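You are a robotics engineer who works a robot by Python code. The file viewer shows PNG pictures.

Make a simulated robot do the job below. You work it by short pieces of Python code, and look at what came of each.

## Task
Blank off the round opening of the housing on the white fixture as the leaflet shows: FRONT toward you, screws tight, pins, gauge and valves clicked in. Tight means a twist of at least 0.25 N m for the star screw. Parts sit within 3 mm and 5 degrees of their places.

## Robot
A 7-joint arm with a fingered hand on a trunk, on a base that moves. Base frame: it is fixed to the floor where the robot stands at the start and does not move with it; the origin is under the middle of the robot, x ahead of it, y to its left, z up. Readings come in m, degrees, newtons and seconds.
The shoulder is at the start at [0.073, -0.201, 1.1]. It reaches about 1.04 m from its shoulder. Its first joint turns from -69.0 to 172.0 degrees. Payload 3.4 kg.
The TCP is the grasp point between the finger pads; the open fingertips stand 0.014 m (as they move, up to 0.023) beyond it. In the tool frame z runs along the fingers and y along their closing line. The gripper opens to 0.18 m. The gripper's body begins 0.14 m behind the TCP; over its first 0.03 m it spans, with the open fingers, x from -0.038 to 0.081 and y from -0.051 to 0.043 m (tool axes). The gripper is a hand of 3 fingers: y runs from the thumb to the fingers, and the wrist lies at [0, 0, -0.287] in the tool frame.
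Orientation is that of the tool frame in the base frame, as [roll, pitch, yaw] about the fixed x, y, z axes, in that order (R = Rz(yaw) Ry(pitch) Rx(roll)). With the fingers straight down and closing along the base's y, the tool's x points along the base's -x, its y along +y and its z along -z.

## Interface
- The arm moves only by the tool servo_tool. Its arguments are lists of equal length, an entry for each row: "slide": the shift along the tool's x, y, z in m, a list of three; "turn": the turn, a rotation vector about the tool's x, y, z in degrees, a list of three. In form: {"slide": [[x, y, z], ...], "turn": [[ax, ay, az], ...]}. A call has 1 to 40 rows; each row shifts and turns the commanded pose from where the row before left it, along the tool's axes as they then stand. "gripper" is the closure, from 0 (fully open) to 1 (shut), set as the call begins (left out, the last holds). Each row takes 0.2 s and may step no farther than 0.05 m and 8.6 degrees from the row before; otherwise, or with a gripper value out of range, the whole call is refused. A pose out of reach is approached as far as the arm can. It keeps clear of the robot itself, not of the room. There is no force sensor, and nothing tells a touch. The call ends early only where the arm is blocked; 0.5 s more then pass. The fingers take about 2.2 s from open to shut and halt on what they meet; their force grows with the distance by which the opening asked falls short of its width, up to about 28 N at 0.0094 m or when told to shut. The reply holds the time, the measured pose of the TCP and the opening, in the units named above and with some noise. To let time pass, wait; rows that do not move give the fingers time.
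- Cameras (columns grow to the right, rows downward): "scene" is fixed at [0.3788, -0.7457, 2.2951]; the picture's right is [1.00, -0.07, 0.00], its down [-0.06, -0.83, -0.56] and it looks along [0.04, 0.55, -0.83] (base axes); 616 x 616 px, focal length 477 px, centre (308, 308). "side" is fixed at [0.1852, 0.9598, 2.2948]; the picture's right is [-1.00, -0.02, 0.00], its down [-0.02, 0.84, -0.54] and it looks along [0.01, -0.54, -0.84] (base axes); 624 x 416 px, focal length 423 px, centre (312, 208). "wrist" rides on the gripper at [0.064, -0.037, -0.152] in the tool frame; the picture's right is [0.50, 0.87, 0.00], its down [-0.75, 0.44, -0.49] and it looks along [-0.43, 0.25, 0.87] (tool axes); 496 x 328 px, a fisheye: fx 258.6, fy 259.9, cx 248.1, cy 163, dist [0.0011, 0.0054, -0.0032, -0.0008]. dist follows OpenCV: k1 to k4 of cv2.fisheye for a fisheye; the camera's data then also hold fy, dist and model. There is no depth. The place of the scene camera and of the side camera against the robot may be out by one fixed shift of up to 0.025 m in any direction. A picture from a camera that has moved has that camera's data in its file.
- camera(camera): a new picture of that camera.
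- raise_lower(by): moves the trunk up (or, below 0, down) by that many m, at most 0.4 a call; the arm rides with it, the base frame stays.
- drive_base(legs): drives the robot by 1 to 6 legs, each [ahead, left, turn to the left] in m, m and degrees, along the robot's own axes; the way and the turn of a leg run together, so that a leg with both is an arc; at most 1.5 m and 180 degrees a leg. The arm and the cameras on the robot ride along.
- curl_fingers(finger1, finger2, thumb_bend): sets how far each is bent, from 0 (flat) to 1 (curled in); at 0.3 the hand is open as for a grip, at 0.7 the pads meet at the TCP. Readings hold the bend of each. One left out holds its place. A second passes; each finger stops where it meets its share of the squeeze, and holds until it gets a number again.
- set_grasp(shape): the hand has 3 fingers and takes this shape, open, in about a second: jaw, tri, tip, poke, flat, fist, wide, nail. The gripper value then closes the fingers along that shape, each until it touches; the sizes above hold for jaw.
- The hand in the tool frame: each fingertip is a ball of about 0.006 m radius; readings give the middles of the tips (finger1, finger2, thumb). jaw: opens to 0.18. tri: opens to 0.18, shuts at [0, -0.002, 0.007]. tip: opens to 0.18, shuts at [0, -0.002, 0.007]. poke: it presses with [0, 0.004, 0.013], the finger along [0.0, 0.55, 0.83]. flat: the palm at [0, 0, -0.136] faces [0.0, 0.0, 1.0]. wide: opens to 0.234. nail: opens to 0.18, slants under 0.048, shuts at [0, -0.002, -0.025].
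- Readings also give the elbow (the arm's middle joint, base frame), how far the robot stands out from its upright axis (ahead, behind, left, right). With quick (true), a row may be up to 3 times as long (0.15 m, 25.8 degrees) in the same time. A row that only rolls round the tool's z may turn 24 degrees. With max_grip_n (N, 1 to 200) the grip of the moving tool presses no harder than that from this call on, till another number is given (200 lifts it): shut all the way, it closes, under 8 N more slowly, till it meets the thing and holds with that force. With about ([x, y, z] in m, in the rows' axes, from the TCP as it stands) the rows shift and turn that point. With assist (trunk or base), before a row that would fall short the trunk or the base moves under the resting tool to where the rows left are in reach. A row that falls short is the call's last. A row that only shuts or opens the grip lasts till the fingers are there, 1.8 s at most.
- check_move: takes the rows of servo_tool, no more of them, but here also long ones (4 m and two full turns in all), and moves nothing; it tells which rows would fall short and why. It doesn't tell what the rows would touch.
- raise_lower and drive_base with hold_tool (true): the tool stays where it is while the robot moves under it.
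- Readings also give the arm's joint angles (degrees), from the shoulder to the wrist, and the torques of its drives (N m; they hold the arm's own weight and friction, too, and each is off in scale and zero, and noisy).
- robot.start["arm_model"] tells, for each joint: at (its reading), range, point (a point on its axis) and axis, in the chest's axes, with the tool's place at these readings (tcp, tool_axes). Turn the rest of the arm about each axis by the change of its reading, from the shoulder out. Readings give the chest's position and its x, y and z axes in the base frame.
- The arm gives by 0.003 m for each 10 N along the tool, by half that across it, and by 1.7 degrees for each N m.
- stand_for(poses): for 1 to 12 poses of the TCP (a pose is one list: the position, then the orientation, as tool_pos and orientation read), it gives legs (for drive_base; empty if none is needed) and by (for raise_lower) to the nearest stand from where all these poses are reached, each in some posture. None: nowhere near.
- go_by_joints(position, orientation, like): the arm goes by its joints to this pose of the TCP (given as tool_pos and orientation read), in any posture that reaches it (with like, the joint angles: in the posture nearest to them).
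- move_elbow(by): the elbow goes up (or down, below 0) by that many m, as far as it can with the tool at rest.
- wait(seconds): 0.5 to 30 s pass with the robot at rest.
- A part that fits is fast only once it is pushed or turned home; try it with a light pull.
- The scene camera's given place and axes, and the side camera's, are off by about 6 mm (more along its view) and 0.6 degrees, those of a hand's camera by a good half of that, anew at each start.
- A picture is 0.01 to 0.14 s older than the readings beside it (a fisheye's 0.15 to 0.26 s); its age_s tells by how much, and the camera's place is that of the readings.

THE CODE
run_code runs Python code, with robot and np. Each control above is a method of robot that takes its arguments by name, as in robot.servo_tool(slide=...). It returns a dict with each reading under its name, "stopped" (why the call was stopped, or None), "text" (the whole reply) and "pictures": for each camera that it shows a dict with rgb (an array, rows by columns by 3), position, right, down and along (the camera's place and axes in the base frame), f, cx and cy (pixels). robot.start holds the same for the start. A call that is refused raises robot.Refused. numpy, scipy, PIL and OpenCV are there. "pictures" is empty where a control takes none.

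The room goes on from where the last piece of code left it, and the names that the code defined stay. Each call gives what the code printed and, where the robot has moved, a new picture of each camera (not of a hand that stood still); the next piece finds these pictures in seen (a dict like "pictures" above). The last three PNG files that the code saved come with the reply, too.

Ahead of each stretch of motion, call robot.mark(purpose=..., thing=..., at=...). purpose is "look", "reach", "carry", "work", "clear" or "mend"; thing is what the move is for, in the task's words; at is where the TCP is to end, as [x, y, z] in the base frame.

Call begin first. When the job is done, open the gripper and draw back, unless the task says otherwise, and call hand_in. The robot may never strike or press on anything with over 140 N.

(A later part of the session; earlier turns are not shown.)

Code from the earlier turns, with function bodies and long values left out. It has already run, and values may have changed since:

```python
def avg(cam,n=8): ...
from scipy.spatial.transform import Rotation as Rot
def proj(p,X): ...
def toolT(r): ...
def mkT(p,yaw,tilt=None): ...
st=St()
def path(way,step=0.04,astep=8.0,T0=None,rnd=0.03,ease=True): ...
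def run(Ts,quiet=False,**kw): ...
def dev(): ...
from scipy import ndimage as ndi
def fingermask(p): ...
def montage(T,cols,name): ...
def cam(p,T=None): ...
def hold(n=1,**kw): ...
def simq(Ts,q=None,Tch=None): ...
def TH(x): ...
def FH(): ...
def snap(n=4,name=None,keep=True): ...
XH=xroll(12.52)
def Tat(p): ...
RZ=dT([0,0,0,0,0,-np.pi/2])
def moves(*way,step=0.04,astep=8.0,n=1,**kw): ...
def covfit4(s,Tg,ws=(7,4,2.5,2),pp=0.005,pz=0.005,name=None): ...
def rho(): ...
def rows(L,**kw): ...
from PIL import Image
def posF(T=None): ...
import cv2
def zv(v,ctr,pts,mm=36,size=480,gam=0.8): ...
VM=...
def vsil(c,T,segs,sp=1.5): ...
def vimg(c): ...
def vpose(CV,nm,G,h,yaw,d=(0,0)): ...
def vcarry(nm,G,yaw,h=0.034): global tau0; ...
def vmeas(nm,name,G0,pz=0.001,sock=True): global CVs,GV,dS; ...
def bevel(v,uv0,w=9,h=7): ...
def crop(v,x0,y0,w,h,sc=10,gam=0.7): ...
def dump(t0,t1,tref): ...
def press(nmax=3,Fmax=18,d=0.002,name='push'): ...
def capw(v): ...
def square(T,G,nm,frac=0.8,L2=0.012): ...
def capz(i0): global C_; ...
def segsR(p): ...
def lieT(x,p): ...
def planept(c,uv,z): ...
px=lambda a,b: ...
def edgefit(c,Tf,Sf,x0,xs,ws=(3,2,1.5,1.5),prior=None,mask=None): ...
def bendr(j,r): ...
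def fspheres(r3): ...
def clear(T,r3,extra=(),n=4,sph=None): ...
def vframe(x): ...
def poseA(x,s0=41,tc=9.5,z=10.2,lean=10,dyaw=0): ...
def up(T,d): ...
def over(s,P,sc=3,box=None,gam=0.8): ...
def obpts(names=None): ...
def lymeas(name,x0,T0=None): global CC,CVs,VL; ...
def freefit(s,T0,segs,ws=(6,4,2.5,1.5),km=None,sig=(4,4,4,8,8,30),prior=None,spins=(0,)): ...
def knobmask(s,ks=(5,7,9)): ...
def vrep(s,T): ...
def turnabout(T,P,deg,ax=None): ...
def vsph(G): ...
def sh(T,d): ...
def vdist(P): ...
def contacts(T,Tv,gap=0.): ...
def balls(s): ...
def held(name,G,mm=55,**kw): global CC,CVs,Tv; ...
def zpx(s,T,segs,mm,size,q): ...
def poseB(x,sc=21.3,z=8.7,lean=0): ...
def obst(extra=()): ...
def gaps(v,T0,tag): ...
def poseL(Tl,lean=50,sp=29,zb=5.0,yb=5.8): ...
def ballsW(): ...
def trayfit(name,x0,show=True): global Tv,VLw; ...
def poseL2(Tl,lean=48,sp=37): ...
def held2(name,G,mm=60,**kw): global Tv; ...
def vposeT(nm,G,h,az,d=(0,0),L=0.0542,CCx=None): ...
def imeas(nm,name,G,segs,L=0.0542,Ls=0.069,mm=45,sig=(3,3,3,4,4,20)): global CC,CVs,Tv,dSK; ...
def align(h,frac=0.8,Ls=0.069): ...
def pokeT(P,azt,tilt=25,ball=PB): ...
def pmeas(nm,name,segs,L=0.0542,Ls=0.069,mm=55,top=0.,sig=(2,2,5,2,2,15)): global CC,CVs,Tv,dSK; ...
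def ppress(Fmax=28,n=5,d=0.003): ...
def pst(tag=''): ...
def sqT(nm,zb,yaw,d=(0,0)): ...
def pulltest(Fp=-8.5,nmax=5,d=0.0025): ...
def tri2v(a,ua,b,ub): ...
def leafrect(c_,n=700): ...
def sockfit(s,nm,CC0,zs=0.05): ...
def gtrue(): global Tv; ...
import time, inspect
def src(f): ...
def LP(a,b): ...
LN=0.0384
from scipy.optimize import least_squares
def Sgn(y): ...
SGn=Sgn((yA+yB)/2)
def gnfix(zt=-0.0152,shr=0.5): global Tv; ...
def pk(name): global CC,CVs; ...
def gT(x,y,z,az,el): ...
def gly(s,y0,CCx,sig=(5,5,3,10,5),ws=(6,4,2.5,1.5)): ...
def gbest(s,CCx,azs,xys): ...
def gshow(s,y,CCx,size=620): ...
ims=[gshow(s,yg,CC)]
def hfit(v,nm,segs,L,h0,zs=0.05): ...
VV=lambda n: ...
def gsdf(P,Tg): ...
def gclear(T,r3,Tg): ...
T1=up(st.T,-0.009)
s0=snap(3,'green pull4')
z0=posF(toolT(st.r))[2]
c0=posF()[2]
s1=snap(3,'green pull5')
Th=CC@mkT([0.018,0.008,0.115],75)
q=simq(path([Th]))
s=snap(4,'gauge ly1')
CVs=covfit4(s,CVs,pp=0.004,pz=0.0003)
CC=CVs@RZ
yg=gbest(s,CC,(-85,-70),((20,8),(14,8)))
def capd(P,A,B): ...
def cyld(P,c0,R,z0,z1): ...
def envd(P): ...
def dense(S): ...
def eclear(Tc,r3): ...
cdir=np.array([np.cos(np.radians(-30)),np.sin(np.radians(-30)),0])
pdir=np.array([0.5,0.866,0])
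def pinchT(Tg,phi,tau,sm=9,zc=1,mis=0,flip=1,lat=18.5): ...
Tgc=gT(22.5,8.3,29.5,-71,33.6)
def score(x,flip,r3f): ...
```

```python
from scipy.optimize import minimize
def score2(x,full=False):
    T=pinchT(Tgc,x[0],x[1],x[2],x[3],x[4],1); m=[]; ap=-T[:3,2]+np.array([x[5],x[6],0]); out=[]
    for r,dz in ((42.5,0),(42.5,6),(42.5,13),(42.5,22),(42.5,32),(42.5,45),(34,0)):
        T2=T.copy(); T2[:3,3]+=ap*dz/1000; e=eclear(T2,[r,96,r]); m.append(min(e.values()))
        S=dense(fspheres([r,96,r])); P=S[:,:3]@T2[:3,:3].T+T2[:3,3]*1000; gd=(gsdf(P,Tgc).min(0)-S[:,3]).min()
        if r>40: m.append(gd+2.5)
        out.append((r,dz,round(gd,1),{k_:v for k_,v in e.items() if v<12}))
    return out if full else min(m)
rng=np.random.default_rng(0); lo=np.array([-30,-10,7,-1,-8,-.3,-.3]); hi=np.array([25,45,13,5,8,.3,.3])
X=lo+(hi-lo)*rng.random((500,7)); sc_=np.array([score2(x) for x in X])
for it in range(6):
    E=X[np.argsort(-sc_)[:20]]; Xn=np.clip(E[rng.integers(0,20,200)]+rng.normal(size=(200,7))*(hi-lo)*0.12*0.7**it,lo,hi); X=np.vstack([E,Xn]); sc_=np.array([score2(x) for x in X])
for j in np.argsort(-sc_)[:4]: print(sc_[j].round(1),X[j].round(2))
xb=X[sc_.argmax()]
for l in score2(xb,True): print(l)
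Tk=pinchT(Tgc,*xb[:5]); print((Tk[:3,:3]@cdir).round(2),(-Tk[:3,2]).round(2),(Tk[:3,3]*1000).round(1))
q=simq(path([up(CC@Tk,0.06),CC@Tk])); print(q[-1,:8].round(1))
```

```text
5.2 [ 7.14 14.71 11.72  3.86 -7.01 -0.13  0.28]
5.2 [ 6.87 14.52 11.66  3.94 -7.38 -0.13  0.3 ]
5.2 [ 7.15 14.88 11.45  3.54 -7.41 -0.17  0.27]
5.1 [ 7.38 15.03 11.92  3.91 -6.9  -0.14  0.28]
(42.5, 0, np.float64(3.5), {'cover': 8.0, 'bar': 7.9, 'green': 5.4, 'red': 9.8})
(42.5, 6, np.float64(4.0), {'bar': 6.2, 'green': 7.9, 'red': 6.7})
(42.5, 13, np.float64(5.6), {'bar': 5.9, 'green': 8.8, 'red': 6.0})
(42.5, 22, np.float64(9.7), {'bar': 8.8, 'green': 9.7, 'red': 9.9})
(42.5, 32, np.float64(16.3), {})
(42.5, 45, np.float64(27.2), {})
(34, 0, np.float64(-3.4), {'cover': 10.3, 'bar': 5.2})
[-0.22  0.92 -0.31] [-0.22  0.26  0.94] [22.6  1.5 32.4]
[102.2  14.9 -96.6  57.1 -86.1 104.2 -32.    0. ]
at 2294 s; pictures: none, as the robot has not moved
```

```python
print({k_:v for k_,v in st.r.items() if k_ not in('pictures','text','joint torques')})
kb=[k_ for k_ in st.r if 'bend' in k_ or 'curl' in k_ or 'finger' in k_]; print(kb)
seen_=set()
for l in st.log[-400:]:
    if l.get('shape')=='jaw':
        key=[k_ for k_ in l if 'bend' in k_ or 'curl' in k_]
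        if key:
            r_=np.round(np.hypot(*np.array(l['fingertips'])[:,:2].T)*1000)
            if int(r_[0]//6) not in seen_: seen_.add(int(r_[0]//6)); print(r_,[l[k_] for k_ in key],np.array(l['fingertips'])[:,2])
```

```text
{'stopped': None, 'time_s': 2293.5, 'tool_pos': [-0.0382, 0.7066, 1.2879], 'orientation': [-176.7, -12.0, 81.7], 'grip_width': 0.0987, 'shape': 'jaw', 'bend': [0.48, 0.48, 0.48], 'fingertips': [[0.0484, 0.0282, 0.0071], [-0.0476, 0.0281, 0.0079], [0.0003, -0.0562, 0.0067]], 'joint angles': [107.7, 29.1, -89.0, 79.0, -86.6, 94.4, -24.2], 'elbow': [0.281, 0.4882, 1.499], "joints allow a turn about the tool's z of": [200.0, -140.0], 'trunk travel left (down, up)': [-0.5, 0.042], 'robot x, y, heading': [-0.0283, 0.087, 97.9], 'stands out': [0.669, 0.271, 0.268, 0.439], 'chest position': [-0.0242, 0.095, 1.3918], 'chest axes': [[-0.1368, 0.9906, -0.0046], [-0.9906, -0.1368, 0.0035], [0.0028, 0.005, 1.0]]}
['bend', 'fingertips']
[17. 18. 17.] [[0.65, 0.65, 0.64]] [0.0067 0.0063 0.0072]
[18. 17. 17.] [[0.65, 0.65, 0.64]] [0.0073 0.0068 0.0072]
[29. 30. 29.] [[0.6, 0.6, 0.6]] [0.0072 0.007  0.0076]
[30. 30. 30.] [[0.6, 0.6, 0.6]] [0.0074 0.0069 0.0076]
[11.  8. 10.] [[0.68, 0.7, 0.67]] [0.0066 0.0055 0.0062]
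[41. 40. 40.] [[0.55, 0.55, 0.55]] [0.0063 0.0061 0.0067]
[42. 42. 42.] [[0.54, 0.54, 0.54]] [0.0065 0.007  0.0068]
[96. 97. 96.] [[0.3, 0.3, 0.3]] [0.007  0.0068 0.0064]
[4. 8. 5.] [[0.71, 0.7, 0.68]] [0.0025 0.0046 0.0042]
[56. 55. 56.] [[0.48, 0.48, 0.48]] [0.0071 0.0079 0.0067]
at 2294 s; pictures: none, as the robot has not moved
```

```python
ap=-Tk[:3,2]+np.array([xb[5],xb[6],0])
def apT(Tk,dz): T=Tk.copy(); T[:3,3]+=ap*dz/1000; return CC@T
print([eclear(np.linalg.inv(CC)@apT(Tk,d),[42.5,56,42.5])['bar'] for d in (0,10,20,30,45)])
robot.mark(purpose='mend',thing='gauge',at=[round(float(x),3) for x in apT(Tk,0)[:3,3]])
st.r=robot.curl_fingers(finger1=0.538,thumb_bend=0.538); print(rho(),st.r['bend'])
moves(apT(Tk,60),apT(Tk,30),step=0.02,n=3,max_grip_n=8); tau0=np.array(st.r['joint torques']); print(rho(),st.r['bend'])
s=snap(4,'gauge ly2'); CVs=covfit4(s,CVs,pp=0.004,pz=0.0003); CC=CVs@RZ
yg=gbest(s,CC,(-71,),((22,8),))
S=dense(fspheres(rho())); Pw=S[:,:3]/1000@s['T'][:3,:3].T+s['T'][:3,3]
montage([gshow(s,yg,CC,900),zv(s,(CC@[0.02,0.03,0.035,1])[:3],Pw[4:],100,900,0.6)],2,'a.png')
print(eclear(np.linalg.inv(CC)@s['T'],rho()))
```

```text
[7.9, 5.7, 7.9, 12.8, 21.6]
[45.  55.3 45.1] [0.53, 0.48, 0.53]
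[45.  55.3 45.1] [0.53, 0.48, 0.53]
  cover [-0.6  1.3  0.1] turn -0.33 n [96, 15, 0] med 0.08
gauge ly2 2296.3 [(np.float64(0.0137), array([ 23.3,   6.8,  26.1, -69.7,  29.4]), (258, 0.22))]
{'cover': 37.0, 'bar': 13.1, 'post': 17.1, 'green': 11.9, 'red': 12.1, 'sock': 61.1, 'knob': 73.4, 'pin': 105.4}
at 2296 s; pictures: scene, wrist, side, a.png
```

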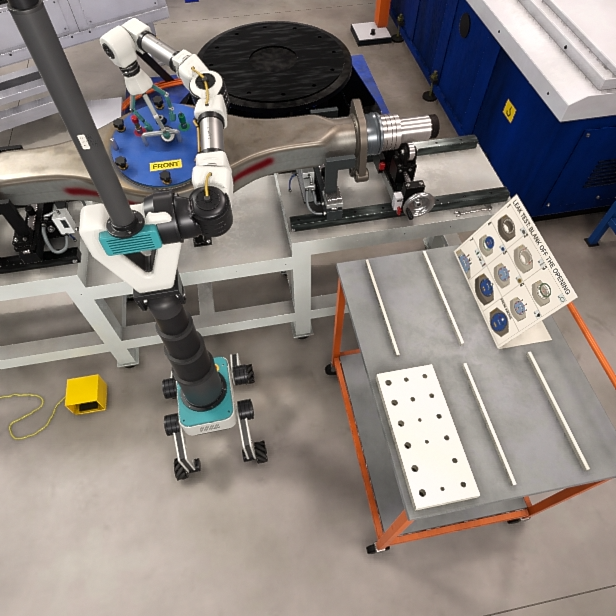

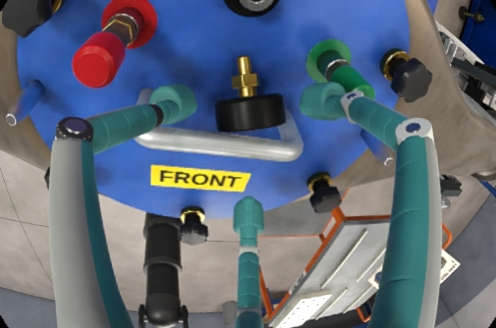

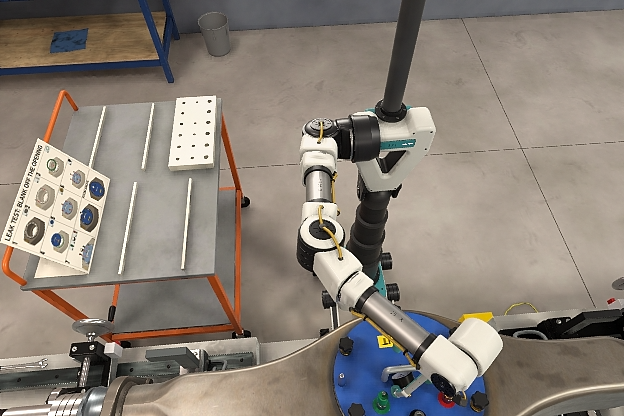

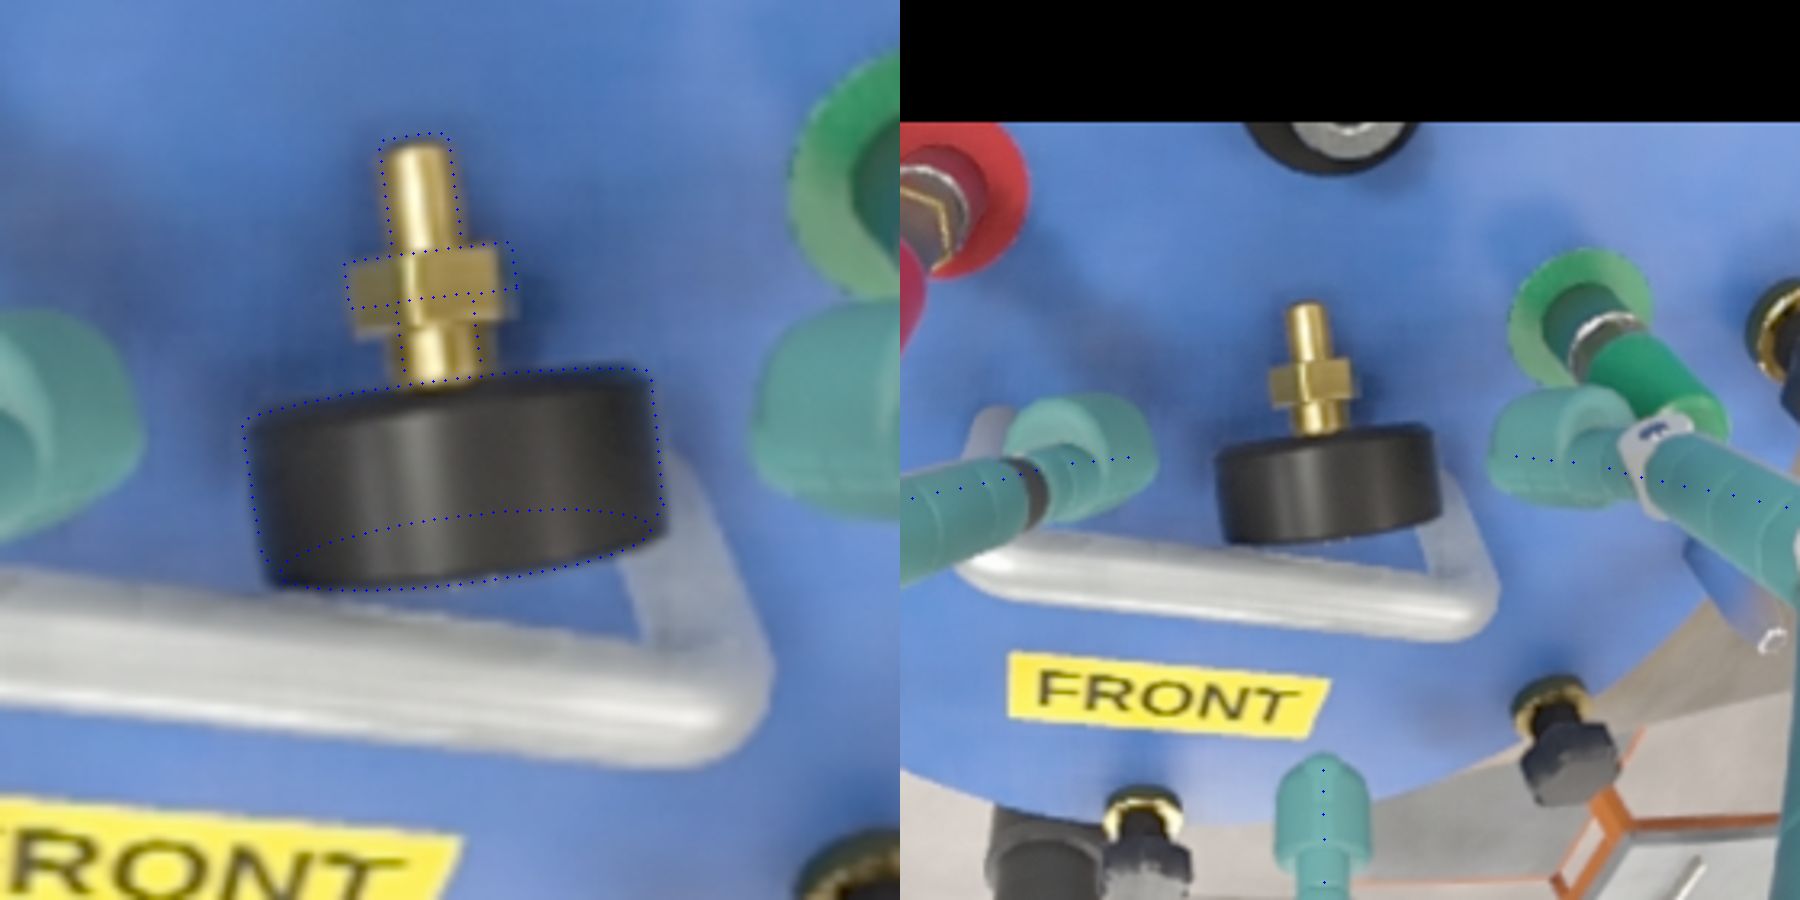

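```python
def SG2(y): # rcase, top, back, hex start, foot, tip
    R=26.8+y[0]; return [(-2.3+y[1],R-1.5,-0.8+y[1],R,48,0),(-0.8+y[1],R,16.5+y[2],R,48,0),(16.5+y[2],R,18+y[2],R-1.5,48,0),(18+y[2],6.5,27.5+y[3],6.5,24,1),(27.5+y[3],10.2,36.5+y[4],10.2,24,1),(36.5+y[4],4.5,51.5+y[5],4.5,24,1)]
def edges(c,T,sg,w,fm):
    I=np.dstack([c['rgb'].astype(np.float32),2*(c['rgb'][...,2].astype(np.float32)-c['rgb'][...,0])]); P,uv,N,si=vsil(c,T,sg,1.0); t=np.linspace(-w,w,21); U=uv[:,None]+N[:,None]*t[None,:,None]
    smp=lambda U:np.stack([ndi.map_coordinates(I[...,j],[U[...,1],U[...,0]],order=1,mode='nearest') for j in range(4)],-1)
    g=np.linalg.norm(smp(U+N[:,None]*.6)-smp(U-N[:,None]*.6),axis=-1); j=g.argmax(1); Wt=np.clip(g-0.7*g.max(1,keepdims=True),0,None)*(np.abs(t[None]-t[j][:,None])<1.3); te=(Wt*t).sum(1)/np.maximum(Wt.sum(1),1e-9)
    E=uv+N*te[:,None]; ok=(j>0)&(j<20)&(g.max(1)>6)&(ndi.map_coordinates(fm.astype(np.float32),[uv[:,1],uv[:,0]],order=0,cval=1)<0.5)
    P,E,N,si=P[ok],E[ok],N[ok],si[ok].astype(int); S0=np.array([q[:4] for q in sg],float)[si]; tt=(-P[:,2]*1000-S0[:,0])/(S0[:,2]-S0[:,0]); ud=P[:,:2]*1000/(S0[:,1]+tt*(S0[:,3]-S0[:,1]))[:,None]
    def f(T,sg):
        S=np.array([q[:4] for q in sg],float)[si]; Q=np.c_[ud*(S[:,1]+tt*(S[:,3]-S[:,1]))[:,None],-(S[:,0]+tt*(S[:,2]-S[:,0]))]/1000
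        return ((proj(c,Q@T[:3,:3].T+T[:3,3])-E)*N).sum(1)/0.35
    return f
def barmask(c,CCx):
    fm=fingermask(c).astype(np.uint8)
    for p_ in np.array([[x,0,48.5] for x in range(-60,61,3)]):
        w=(CCx@np.r_[p_/1000,1])[:3]; uv=proj(c,w[None])[0]; cv2.circle(fm,tuple(np.round(uv).astype(int).tolist()),int(0.0085*258/np.linalg.norm(w-c['position'])+1),1,-1)
    return fm
def gjoint(vs,x0,xs):
    Cs=[covfit4(v,CVs,pp=0.004,pz=0.0003)@RZ for v in vs]; cs=[cam(v) for v in vs]; fms=[barmask(c,C) for c,C in zip(cs,Cs)]; x=np.array(x0,float)
    for w in (4,3,2,1.5):
        fs=[edges(c,C@gT(*x[:5]),SG2(x[5:]),w,fm) for c,C,fm in zip(cs,Cs,fms)]
        r=least_squares(lambda y:np.concatenate([f(C@gT(*y[:5]),SG2(y[5:])) for f,C in zip(fs,Cs)]+[(y-x0)/xs]),x,loss='cauchy'); x=r.x
    print(x.round(1),len(r.fun),np.median(abs(r.fun)).round(2)*.35); return x,Cs
vs=[VV('gauge ly1'),VV('gauge ly2')]
xj,Cs=gjoint(vs,np.r_[22.6,8,28,-70.5,32,np.zeros(6)],np.r_[4,4,4,5,3,1,1,1,2,2,2])
ims=[]
for v,C in zip(vs,Cs):
    Tq=C@gT(*xj[:5]); P=vsil(cam(v),Tq,SG2(xj[5:]),2.0)[0]@Tq[:3,:3].T+Tq[:3,3]; ims.append(zv(v,(Tq@[0,0,-0.015,1])[:3],P,55,900,0.6)); print((np.linalg.inv(TH(XH))@C)[:3,3]*1000)
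montage(ims,2,'a.png')
```

```text
Traceback (most recent call last):
  File "code629", line 25, in <module>
    xj,Cs=gjoint(vs,np.r_[22.6,8,28,-70.5,32,np.zeros(6)],np.r_[4,4,4,5,3,1,1,1,2,2,2])
          ~~~~~~^^^^^^^^^^^^^^^^^^^^^^^^^^^^^^^^^^^^^^^^^^^^^^^^^^^^^^^^^^^^^^^^^^^^^^^
  File "code629", line 19, in gjoint
    Cs=[covfit4(v,CVs,pp=0.004,pz=0.0003)@RZ for v in vs]; cs=[cam(v) for v in vs]; fms=[barmask(c,C) for c,C in zip(cs,Cs)]; x=np.array(x0,float)
        ~~~~~~~^^^^^^^^^^^^^^^^^^^^^^^^^^
  File "code182", line 8, in covfit4
    ww=w if r>0.02 else min(w,max(r*q['f']/np.linalg.norm(np.array(cc)-q['position']),1.5)); L.append(edges(q,cc,r,None,ww,n if r>0.02 else 40,img=im*sg))
                                                                                                      ~~~~~^^^^^^^^^^^^^^^^^^^^^^^^^^^^^^^^^^^^^^^^^^^^^^
TypeError: edges() got an unexpected keyword argument 'img'
at 2296 s; pictures: none, as the robot has not moved
```

```python
import linecache, ast, re
edges_new=edges
files=sorted([f for f in linecache.cache if re.fullmatch(r'code\d+',f)],key=lambda f:int(f[4:])); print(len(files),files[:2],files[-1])
defs={}
for f in files:
    txt=''.join(linecache.cache[f][2])
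    try: tr=ast.parse(txt)
    except Exception: continue
    for nd in tr.body:
        if isinstance(nd,ast.FunctionDef): defs.setdefault(nd.name,[]).append((int(f[4:]),ast.get_source_segment(txt,nd)))
cur=int(files[-1][4:]); first=max(n for n,_ in defs['src'])
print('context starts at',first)
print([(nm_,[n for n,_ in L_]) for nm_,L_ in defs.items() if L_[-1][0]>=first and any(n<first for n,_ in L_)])
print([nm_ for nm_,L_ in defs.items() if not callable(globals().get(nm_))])
old=[t for n,t in defs['edges'] if n<first][-1]; exec(old,globals()); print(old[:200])
```

```text
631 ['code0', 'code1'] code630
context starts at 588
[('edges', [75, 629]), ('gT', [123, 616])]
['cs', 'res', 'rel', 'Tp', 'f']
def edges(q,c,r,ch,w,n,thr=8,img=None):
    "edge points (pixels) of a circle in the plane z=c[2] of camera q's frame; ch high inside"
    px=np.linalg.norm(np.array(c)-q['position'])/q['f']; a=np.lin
at 2296 s; pictures: none, as the robot has not moved
```

```python
import dis, types
def gl(code):
    out={i.argval for i in dis.get_instructions(code) if i.opname=='LOAD_GLOBAL'}
    for c_ in code.co_consts:
        if isinstance(c_,types.CodeType): out|=gl(c_)
    return out
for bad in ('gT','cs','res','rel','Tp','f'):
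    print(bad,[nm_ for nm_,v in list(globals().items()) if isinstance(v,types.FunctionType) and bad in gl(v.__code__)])
pedges=edges_new
exec([t for n,t in defs['gjoint']][-1].replace('fs=[edges(','fs=[pedges('),globals())
vs=[VV('gauge ly1'),VV('gauge ly2')]
xj,Cs=gjoint(vs,np.r_[22.6,8,28,-70.5,32,np.zeros(6)],np.r_[4,4,4,5,3,1,1,1,2,2,2])
ims=[]
for v,C in zip(vs,Cs):
    Tq=C@gT(*xj[:5]); P=vsil(cam(v),Tq,SG2(xj[5:]),2.0)[0]@Tq[:3,:3].T+Tq[:3,3]; ims.append(zv(v,(Tq@[0,0,-0.015,1])[:3],P,55,900,0.6)); print((np.linalg.inv(TH(XH))@C)[:3,3]*1000)
montage(ims,2,'a.png')
```

```text
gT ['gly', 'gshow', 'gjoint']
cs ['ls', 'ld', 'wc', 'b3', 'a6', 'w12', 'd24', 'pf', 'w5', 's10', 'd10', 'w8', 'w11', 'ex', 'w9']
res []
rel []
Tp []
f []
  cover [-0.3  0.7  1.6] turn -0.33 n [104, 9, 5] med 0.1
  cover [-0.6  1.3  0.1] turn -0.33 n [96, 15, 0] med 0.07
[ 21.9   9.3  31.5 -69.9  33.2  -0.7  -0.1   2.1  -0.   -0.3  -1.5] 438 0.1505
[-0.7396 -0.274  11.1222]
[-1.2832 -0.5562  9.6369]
at 2296 s; pictures: a.png
```

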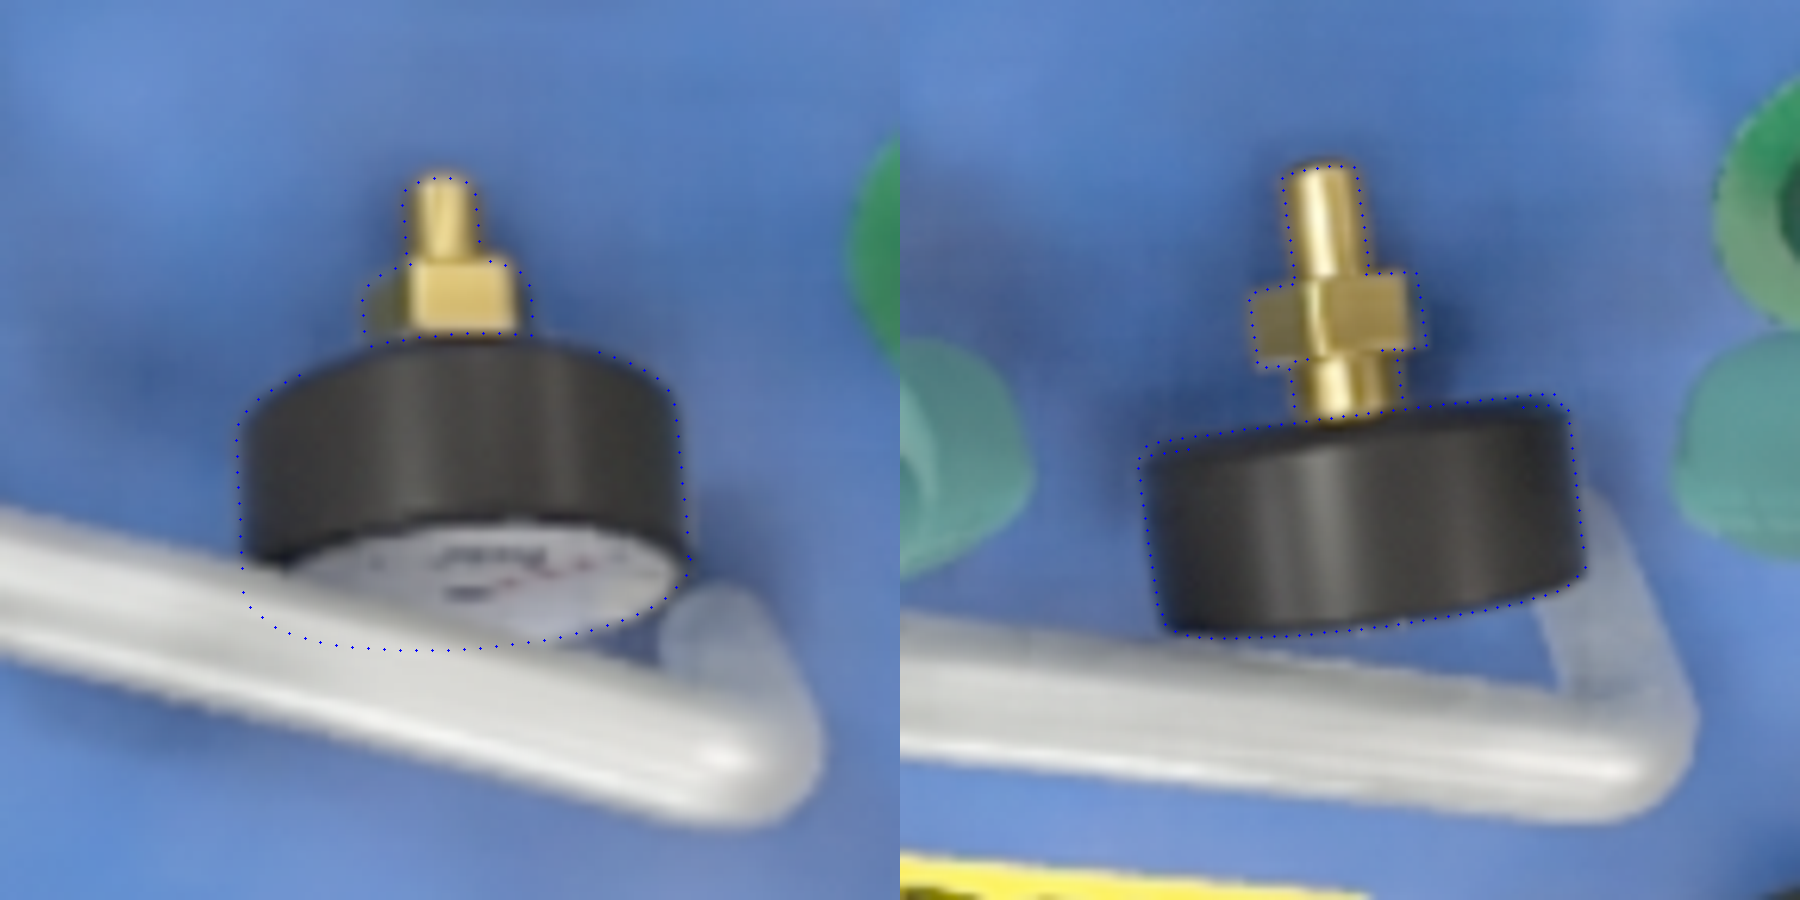

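```python
SGk=SG2(xj[5:]); Tgc=gT(*xj[:5]); Tk=pinchT(Tgc,7,15,11.0,2.5,-6)
st.r=robot.curl_fingers(finger1=0.55,thumb_bend=0.55); print(rho(),st.r['bend'])
for d in (0,6,13,22):
    Tc_=np.linalg.inv(CC)@apT(Tk,d); S=dense(fspheres(rho())); P=S[:,:3]@Tc_[:3,:3].T+Tc_[:3,3]*1000; print(d,(gsdf(P,Tgc).min(0)-S[:,3]).min().round(1),{k_:v for k_,v in eclear(Tc_,rho()).items() if v<14})
run([apT(Tk,d) for d in (24,17,11,11,11)],quiet=True); print(FH().round(1),rho())
if np.linalg.norm(FH())<3:
    run([apT(Tk,d) for d in (6,2,0,0,0,0)],quiet=True); print(FH().round(1),rho())
s=snap(4,'gauge ly3'); CVs=covfit4(s,CVs,pp=0.004,pz=0.0003); CC=CVs@RZ
def gk(s,y0,sig=(3,3,1.0,6,2)):
    c=cam(s); y=edgefit(c,lambda y:CC@gT(*y),lambda y:SGk,np.array(y0,float),np.array(sig,float),ws=(4,2.5,1.5),mask=barmask(c,CC)); print('gauge',y.round(1),edgefit.info); return y
def inhand(s,Tw):
    G=np.linalg.inv(s['T'])@Tw; m=(G@[0,0,-0.009,1])[:3]*1000; tp=np.array(st.r['fingertips'])*1000; mid=(tp[0]+tp[2])/2
    print(' case centre in hand: along pinch',(m@pdir).round(1),'toward camera',(m@cdir).round(1),'z',m[2].round(1),'| tips mid',(mid@pdir).round(1),(mid@cdir).round(1),'| axis',np.round([G[:3,2]@pdir,G[:3,2]@cdir,G[2,2]],2)); return G
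yg=gk(s,xj[:5]); Tq=CC@gT(*yg); Gk=inhand(s,Tq)
P=vsil(cam(s),Tq,SGk,2.0)[0]@Tq[:3,:3].T+Tq[:3,3]; ctr=(Tq@[0,0,-0.015,1])[:3]
montage([zv(s,ctr,P,55,900,0.6),zv(s,ctr,None,95,900,0.6)],2,'a.png')
```

```text
[40.1 55.3 39.5] [0.55, 0.48, 0.55]
0 1.2 {'cover': 10.3, 'bar': 4.6, 'post': 11.5, 'green': 8.2, 'red': 13.4}
6 1.3 {'bar': 3.0, 'post': 13.6, 'green': 10.6, 'red': 10.9}
13 3.1 {'bar': 3.0, 'green': 11.3, 'red': 10.4}
22 7.3 {'bar': 6.7, 'green': 12.4, 'red': 13.7}
[-0.2  0.  -0.5] [40.1 55.3 39.5]
[ 0.1 -0.2 -0.2] [40.1 55.3 39.5]
  cover [ 0.4 -0.6 -0.8] turn -0.34 n [83, 14, 1] med 0.1
gauge [ 21.    9.7  32.9 -70.3  34.3] (312, 0.14)
 case centre in hand: along pinch 1.7 toward camera 17.4 z 1.6 | tips mid 0.3 20.0 | axis [ 0.1  -0.95 -0.28]
at 2300 s; pictures: scene, wrist, side, a.png
```

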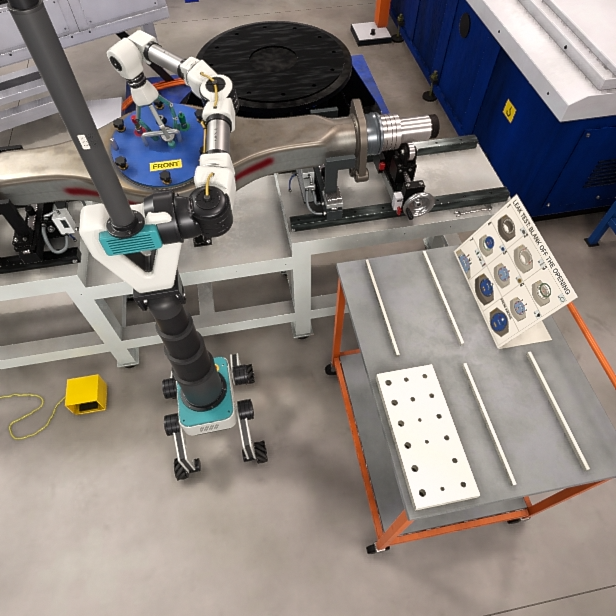

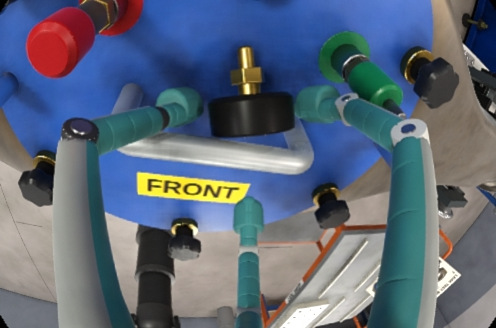

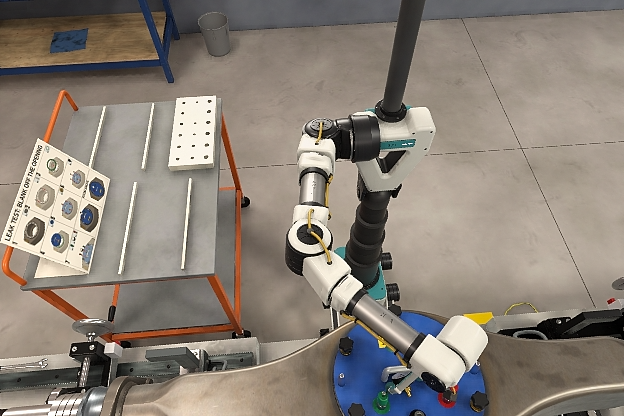

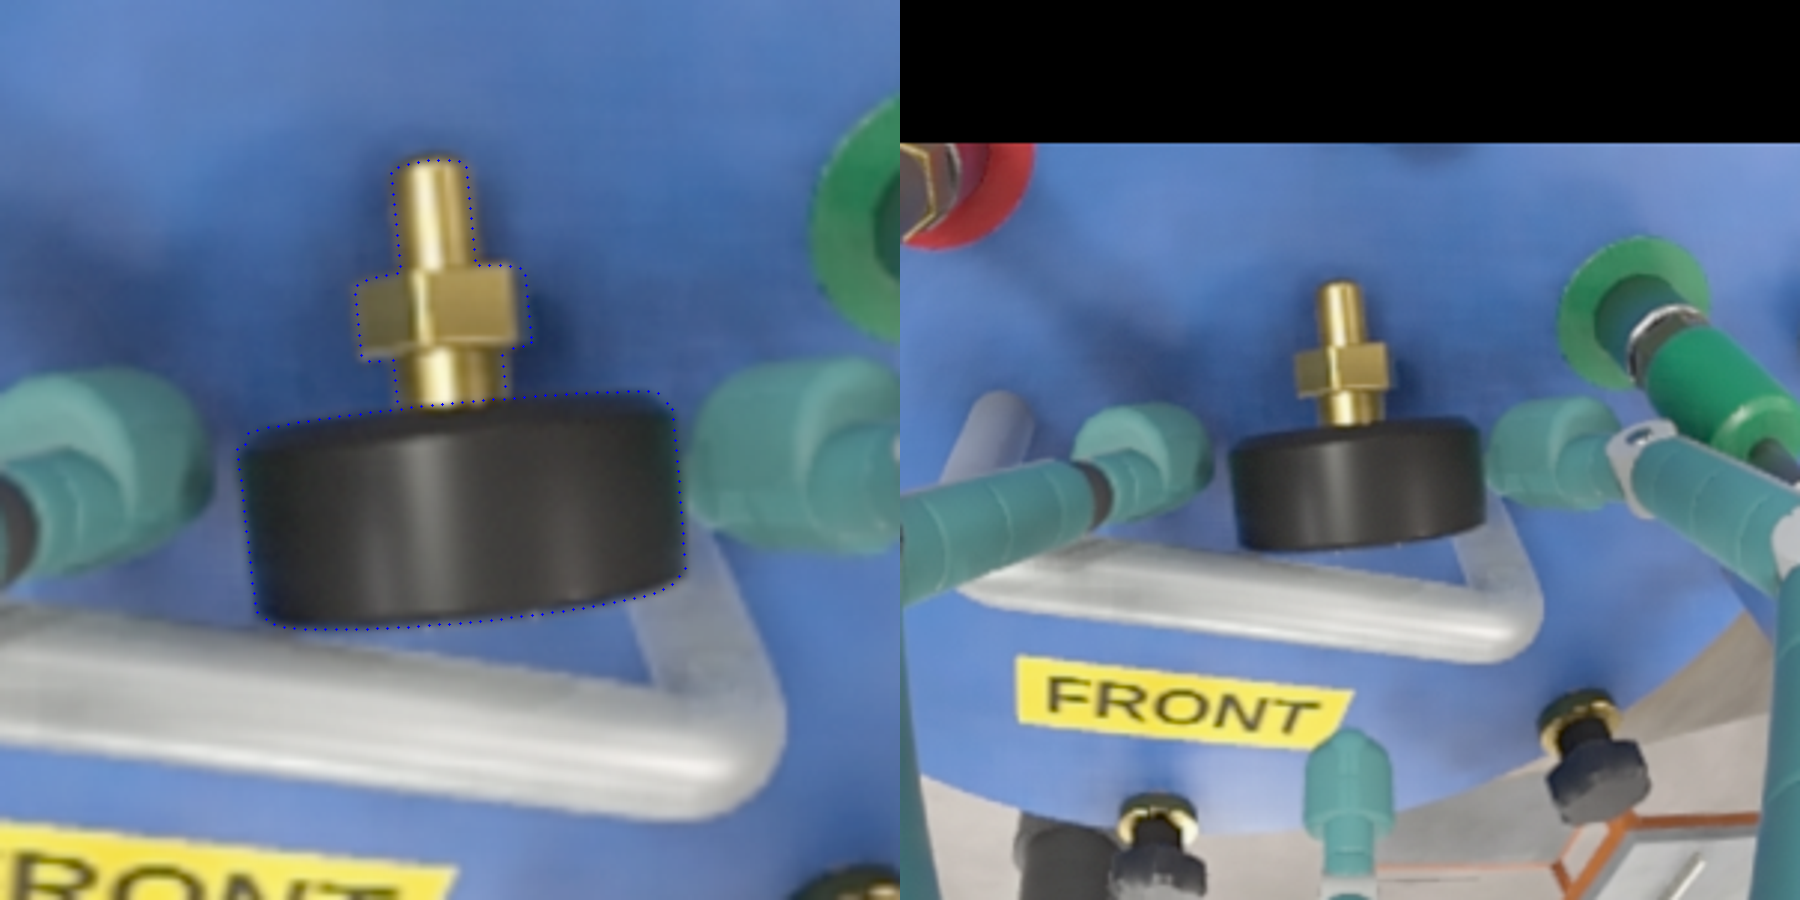

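```python
T1=st.T@Tat(pdir*0.001); run([T1],quiet=True)
st.r=robot.curl_fingers(finger1=0.59,thumb_bend=0.59); hold(2,quiet=True); print(rho(),st.r['bend'],FH().round(1))
s=snap(4,'gauge pinched'); CVs=covfit4(s,CVs,pp=0.004,pz=0.0003); CC=CVs@RZ
yg=gk(s,yg,(3,3,2,6,3)); Tq=CC@gT(*yg); Gk=inhand(s,Tq)
P=vsil(cam(s),Tq,SGk,2.0)[0]@Tq[:3,:3].T+Tq[:3,3]; ctr=(Tq@[0,0,-0.015,1])[:3]
montage([zv(s,ctr,P,55,900,0.6),zv(s,ctr,None,95,900,0.6)],2,'a.png')
```

```text
[30.6 55.3 31.8] [0.59, 0.48, 0.59] [ 0.1 -0.4 -1.3]
  cover [ 1.1 -0.3 -0.4] turn -0.35 n [83, 12, 0] med 0.06
gauge [ 19.6   9.5  35.8 -74.3  40.3] (80, 0.39)
 case centre in hand: along pinch 0.1 toward camera 17.0 z -0.9 | tips mid -0.6 15.7 | axis [ 0.05 -0.92 -0.39]
at 2303 s; pictures: scene, wrist, side, a.png
```

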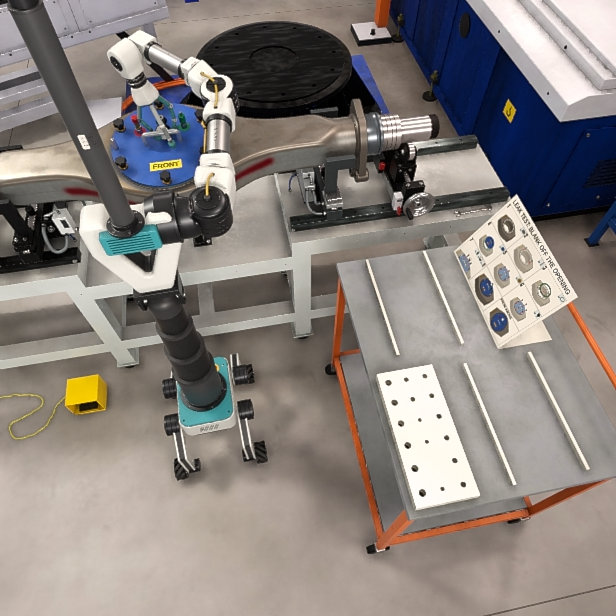

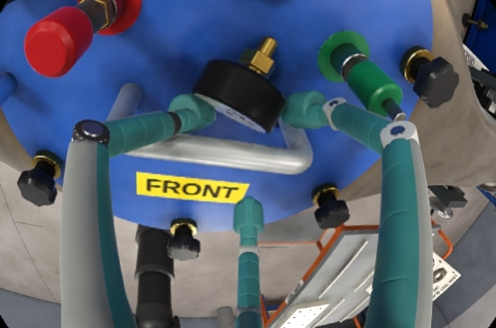

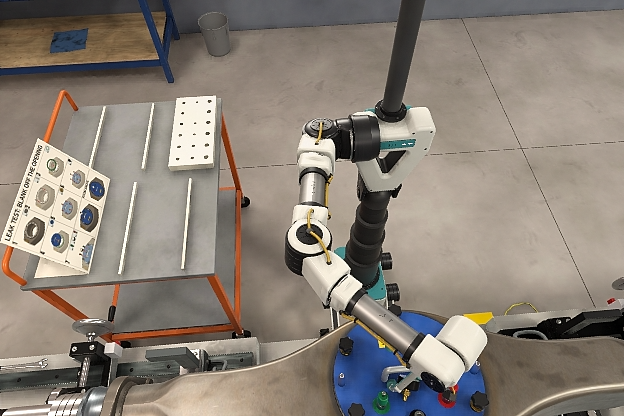

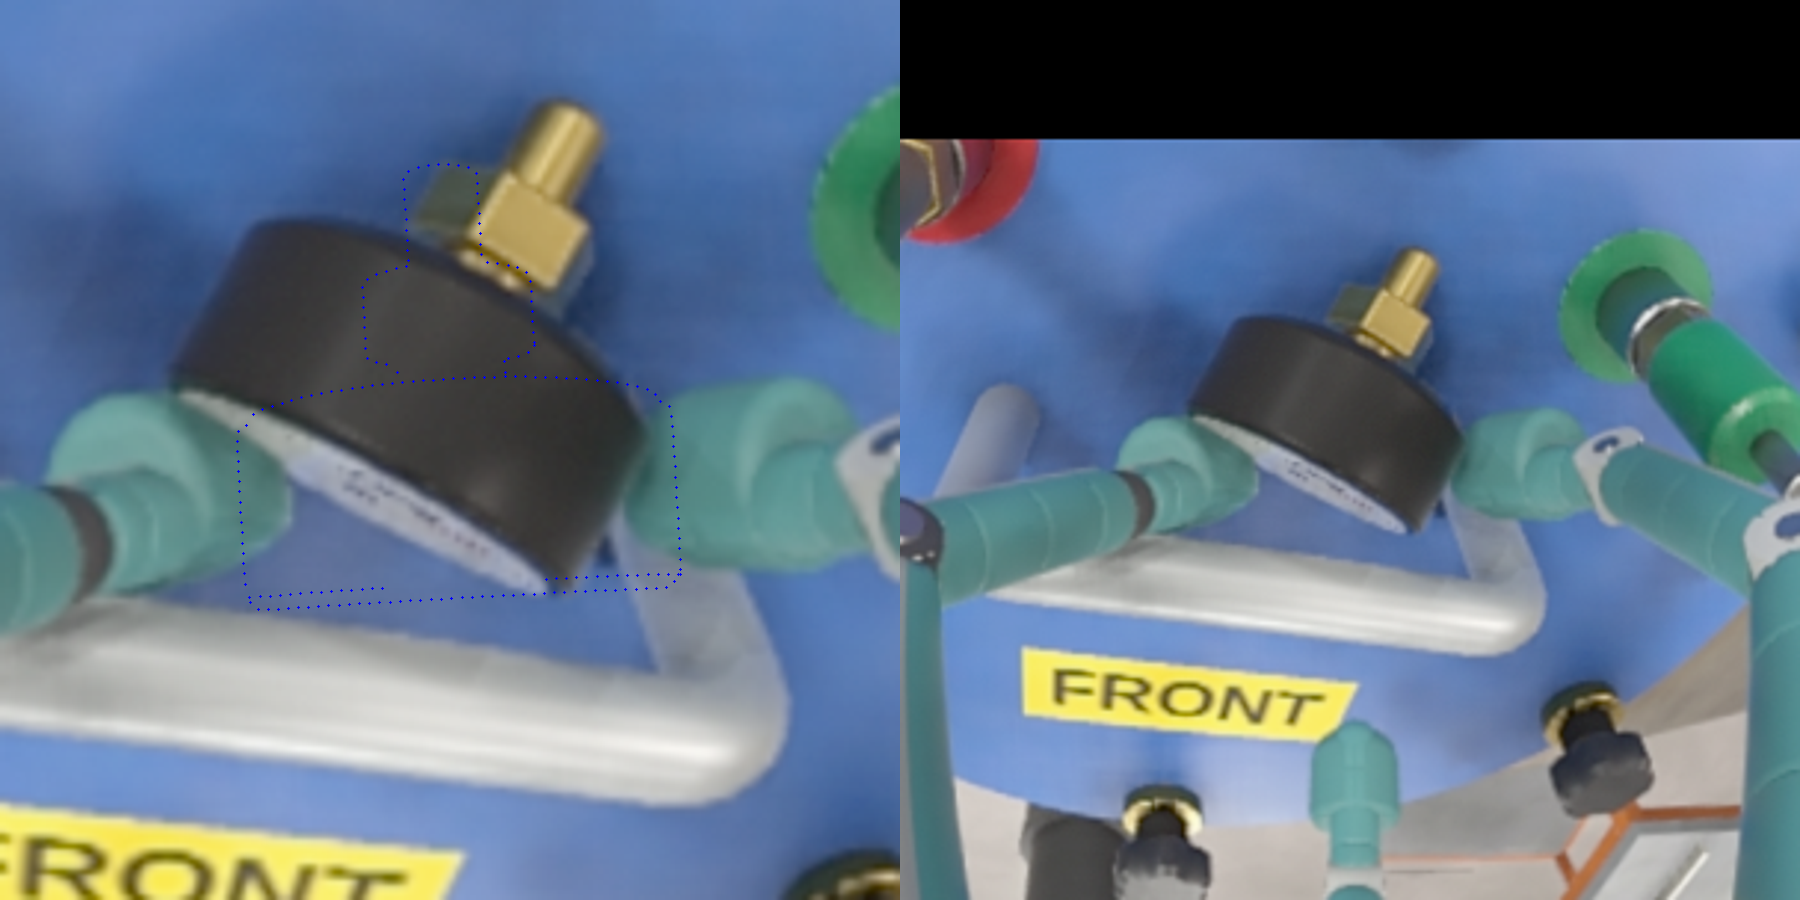

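```python
def gk2(s,inits,sig=(6,6,6,10,10)):
    c=cam(s); fm=barmask(c,CC); out=[]
    for y0 in inits:
        y=edgefit(c,lambda y:CC@gT(*y),lambda y:SGk,np.array(y0,float),np.array(sig,float),ws=(8,5,3,2,1.5),mask=fm); out.append((round(edgefit.info[1]/np.sqrt(edgefit.info[0]),4),y.round(1),edgefit.info))
    out.sort(key=lambda b:b[0]); print(out[:3]); return out[0][1]
yg=gk2(s,[(x,y,z,az,el) for x,y,z in ((10,22,40),(8,26,48)) for az in (-100,-115) for el in (35,50)]); Tq=CC@gT(*yg); Gk=inhand(s,Tq)
Tgc=gT(*yg); Tc_=np.linalg.inv(CC)@s['T']; S=fspheres(rho()); P=S[:,:3]@Tc_[:3,:3].T+Tc_[:3,3]*1000; d=gsdf(P,Tgc).min(0)-S[:,3]; print(d[:8].round(1),d[30:38].round(1))
print('tip',((Tgc@[0,0,-0.05,1])[:3]*1000).round(1),'lowest case',round(yg[2]-20*np.sin(np.radians(yg[4]))-26*np.cos(np.radians(yg[4])),1))
P=vsil(cam(s),Tq,SGk,2.0)[0]@Tq[:3,:3].T+Tq[:3,3]; ctr=(Tq@[0,0,-0.015,1])[:3]
sd=avg('side',6); sc=avg('scene',6)
montage([zv(s,ctr,P,55,900,0.6),crop(sd,365,341,75,75,12,0.7)],2,'a.png'); Image.fromarray(crop(sc,115,90,100,80,12,0.7)).save('b.png')
```

```text
[(np.float64(0.0133), array([   5.7,   19.6,   33.2, -112.6,   33.4]), (275, 0.22)), (np.float64(0.0138), array([   5.7,   19.6,   33.2, -112.6,   33.4]), (276, 0.23)), (np.float64(0.0219), array([  13.9,   16.7,   29. , -114.2,   38.6]), (163, 0.28))]
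 case centre in hand: along pinch -5.6 toward camera 29.5 z -3.9 | tips mid -0.6 15.7 | axis [-0.47 -0.79 -0.4 ]
[ 3.   1.5  1.1  1.5 10.4 16.9 25.6 35.1] [-0.3 -0.1  0.4  0.6  8.2 12.5 19.1 27.6]
tip [21.7 58.1  5.7] lowest case 0.5
at 2303 s; pictures: a.png, b.png
```

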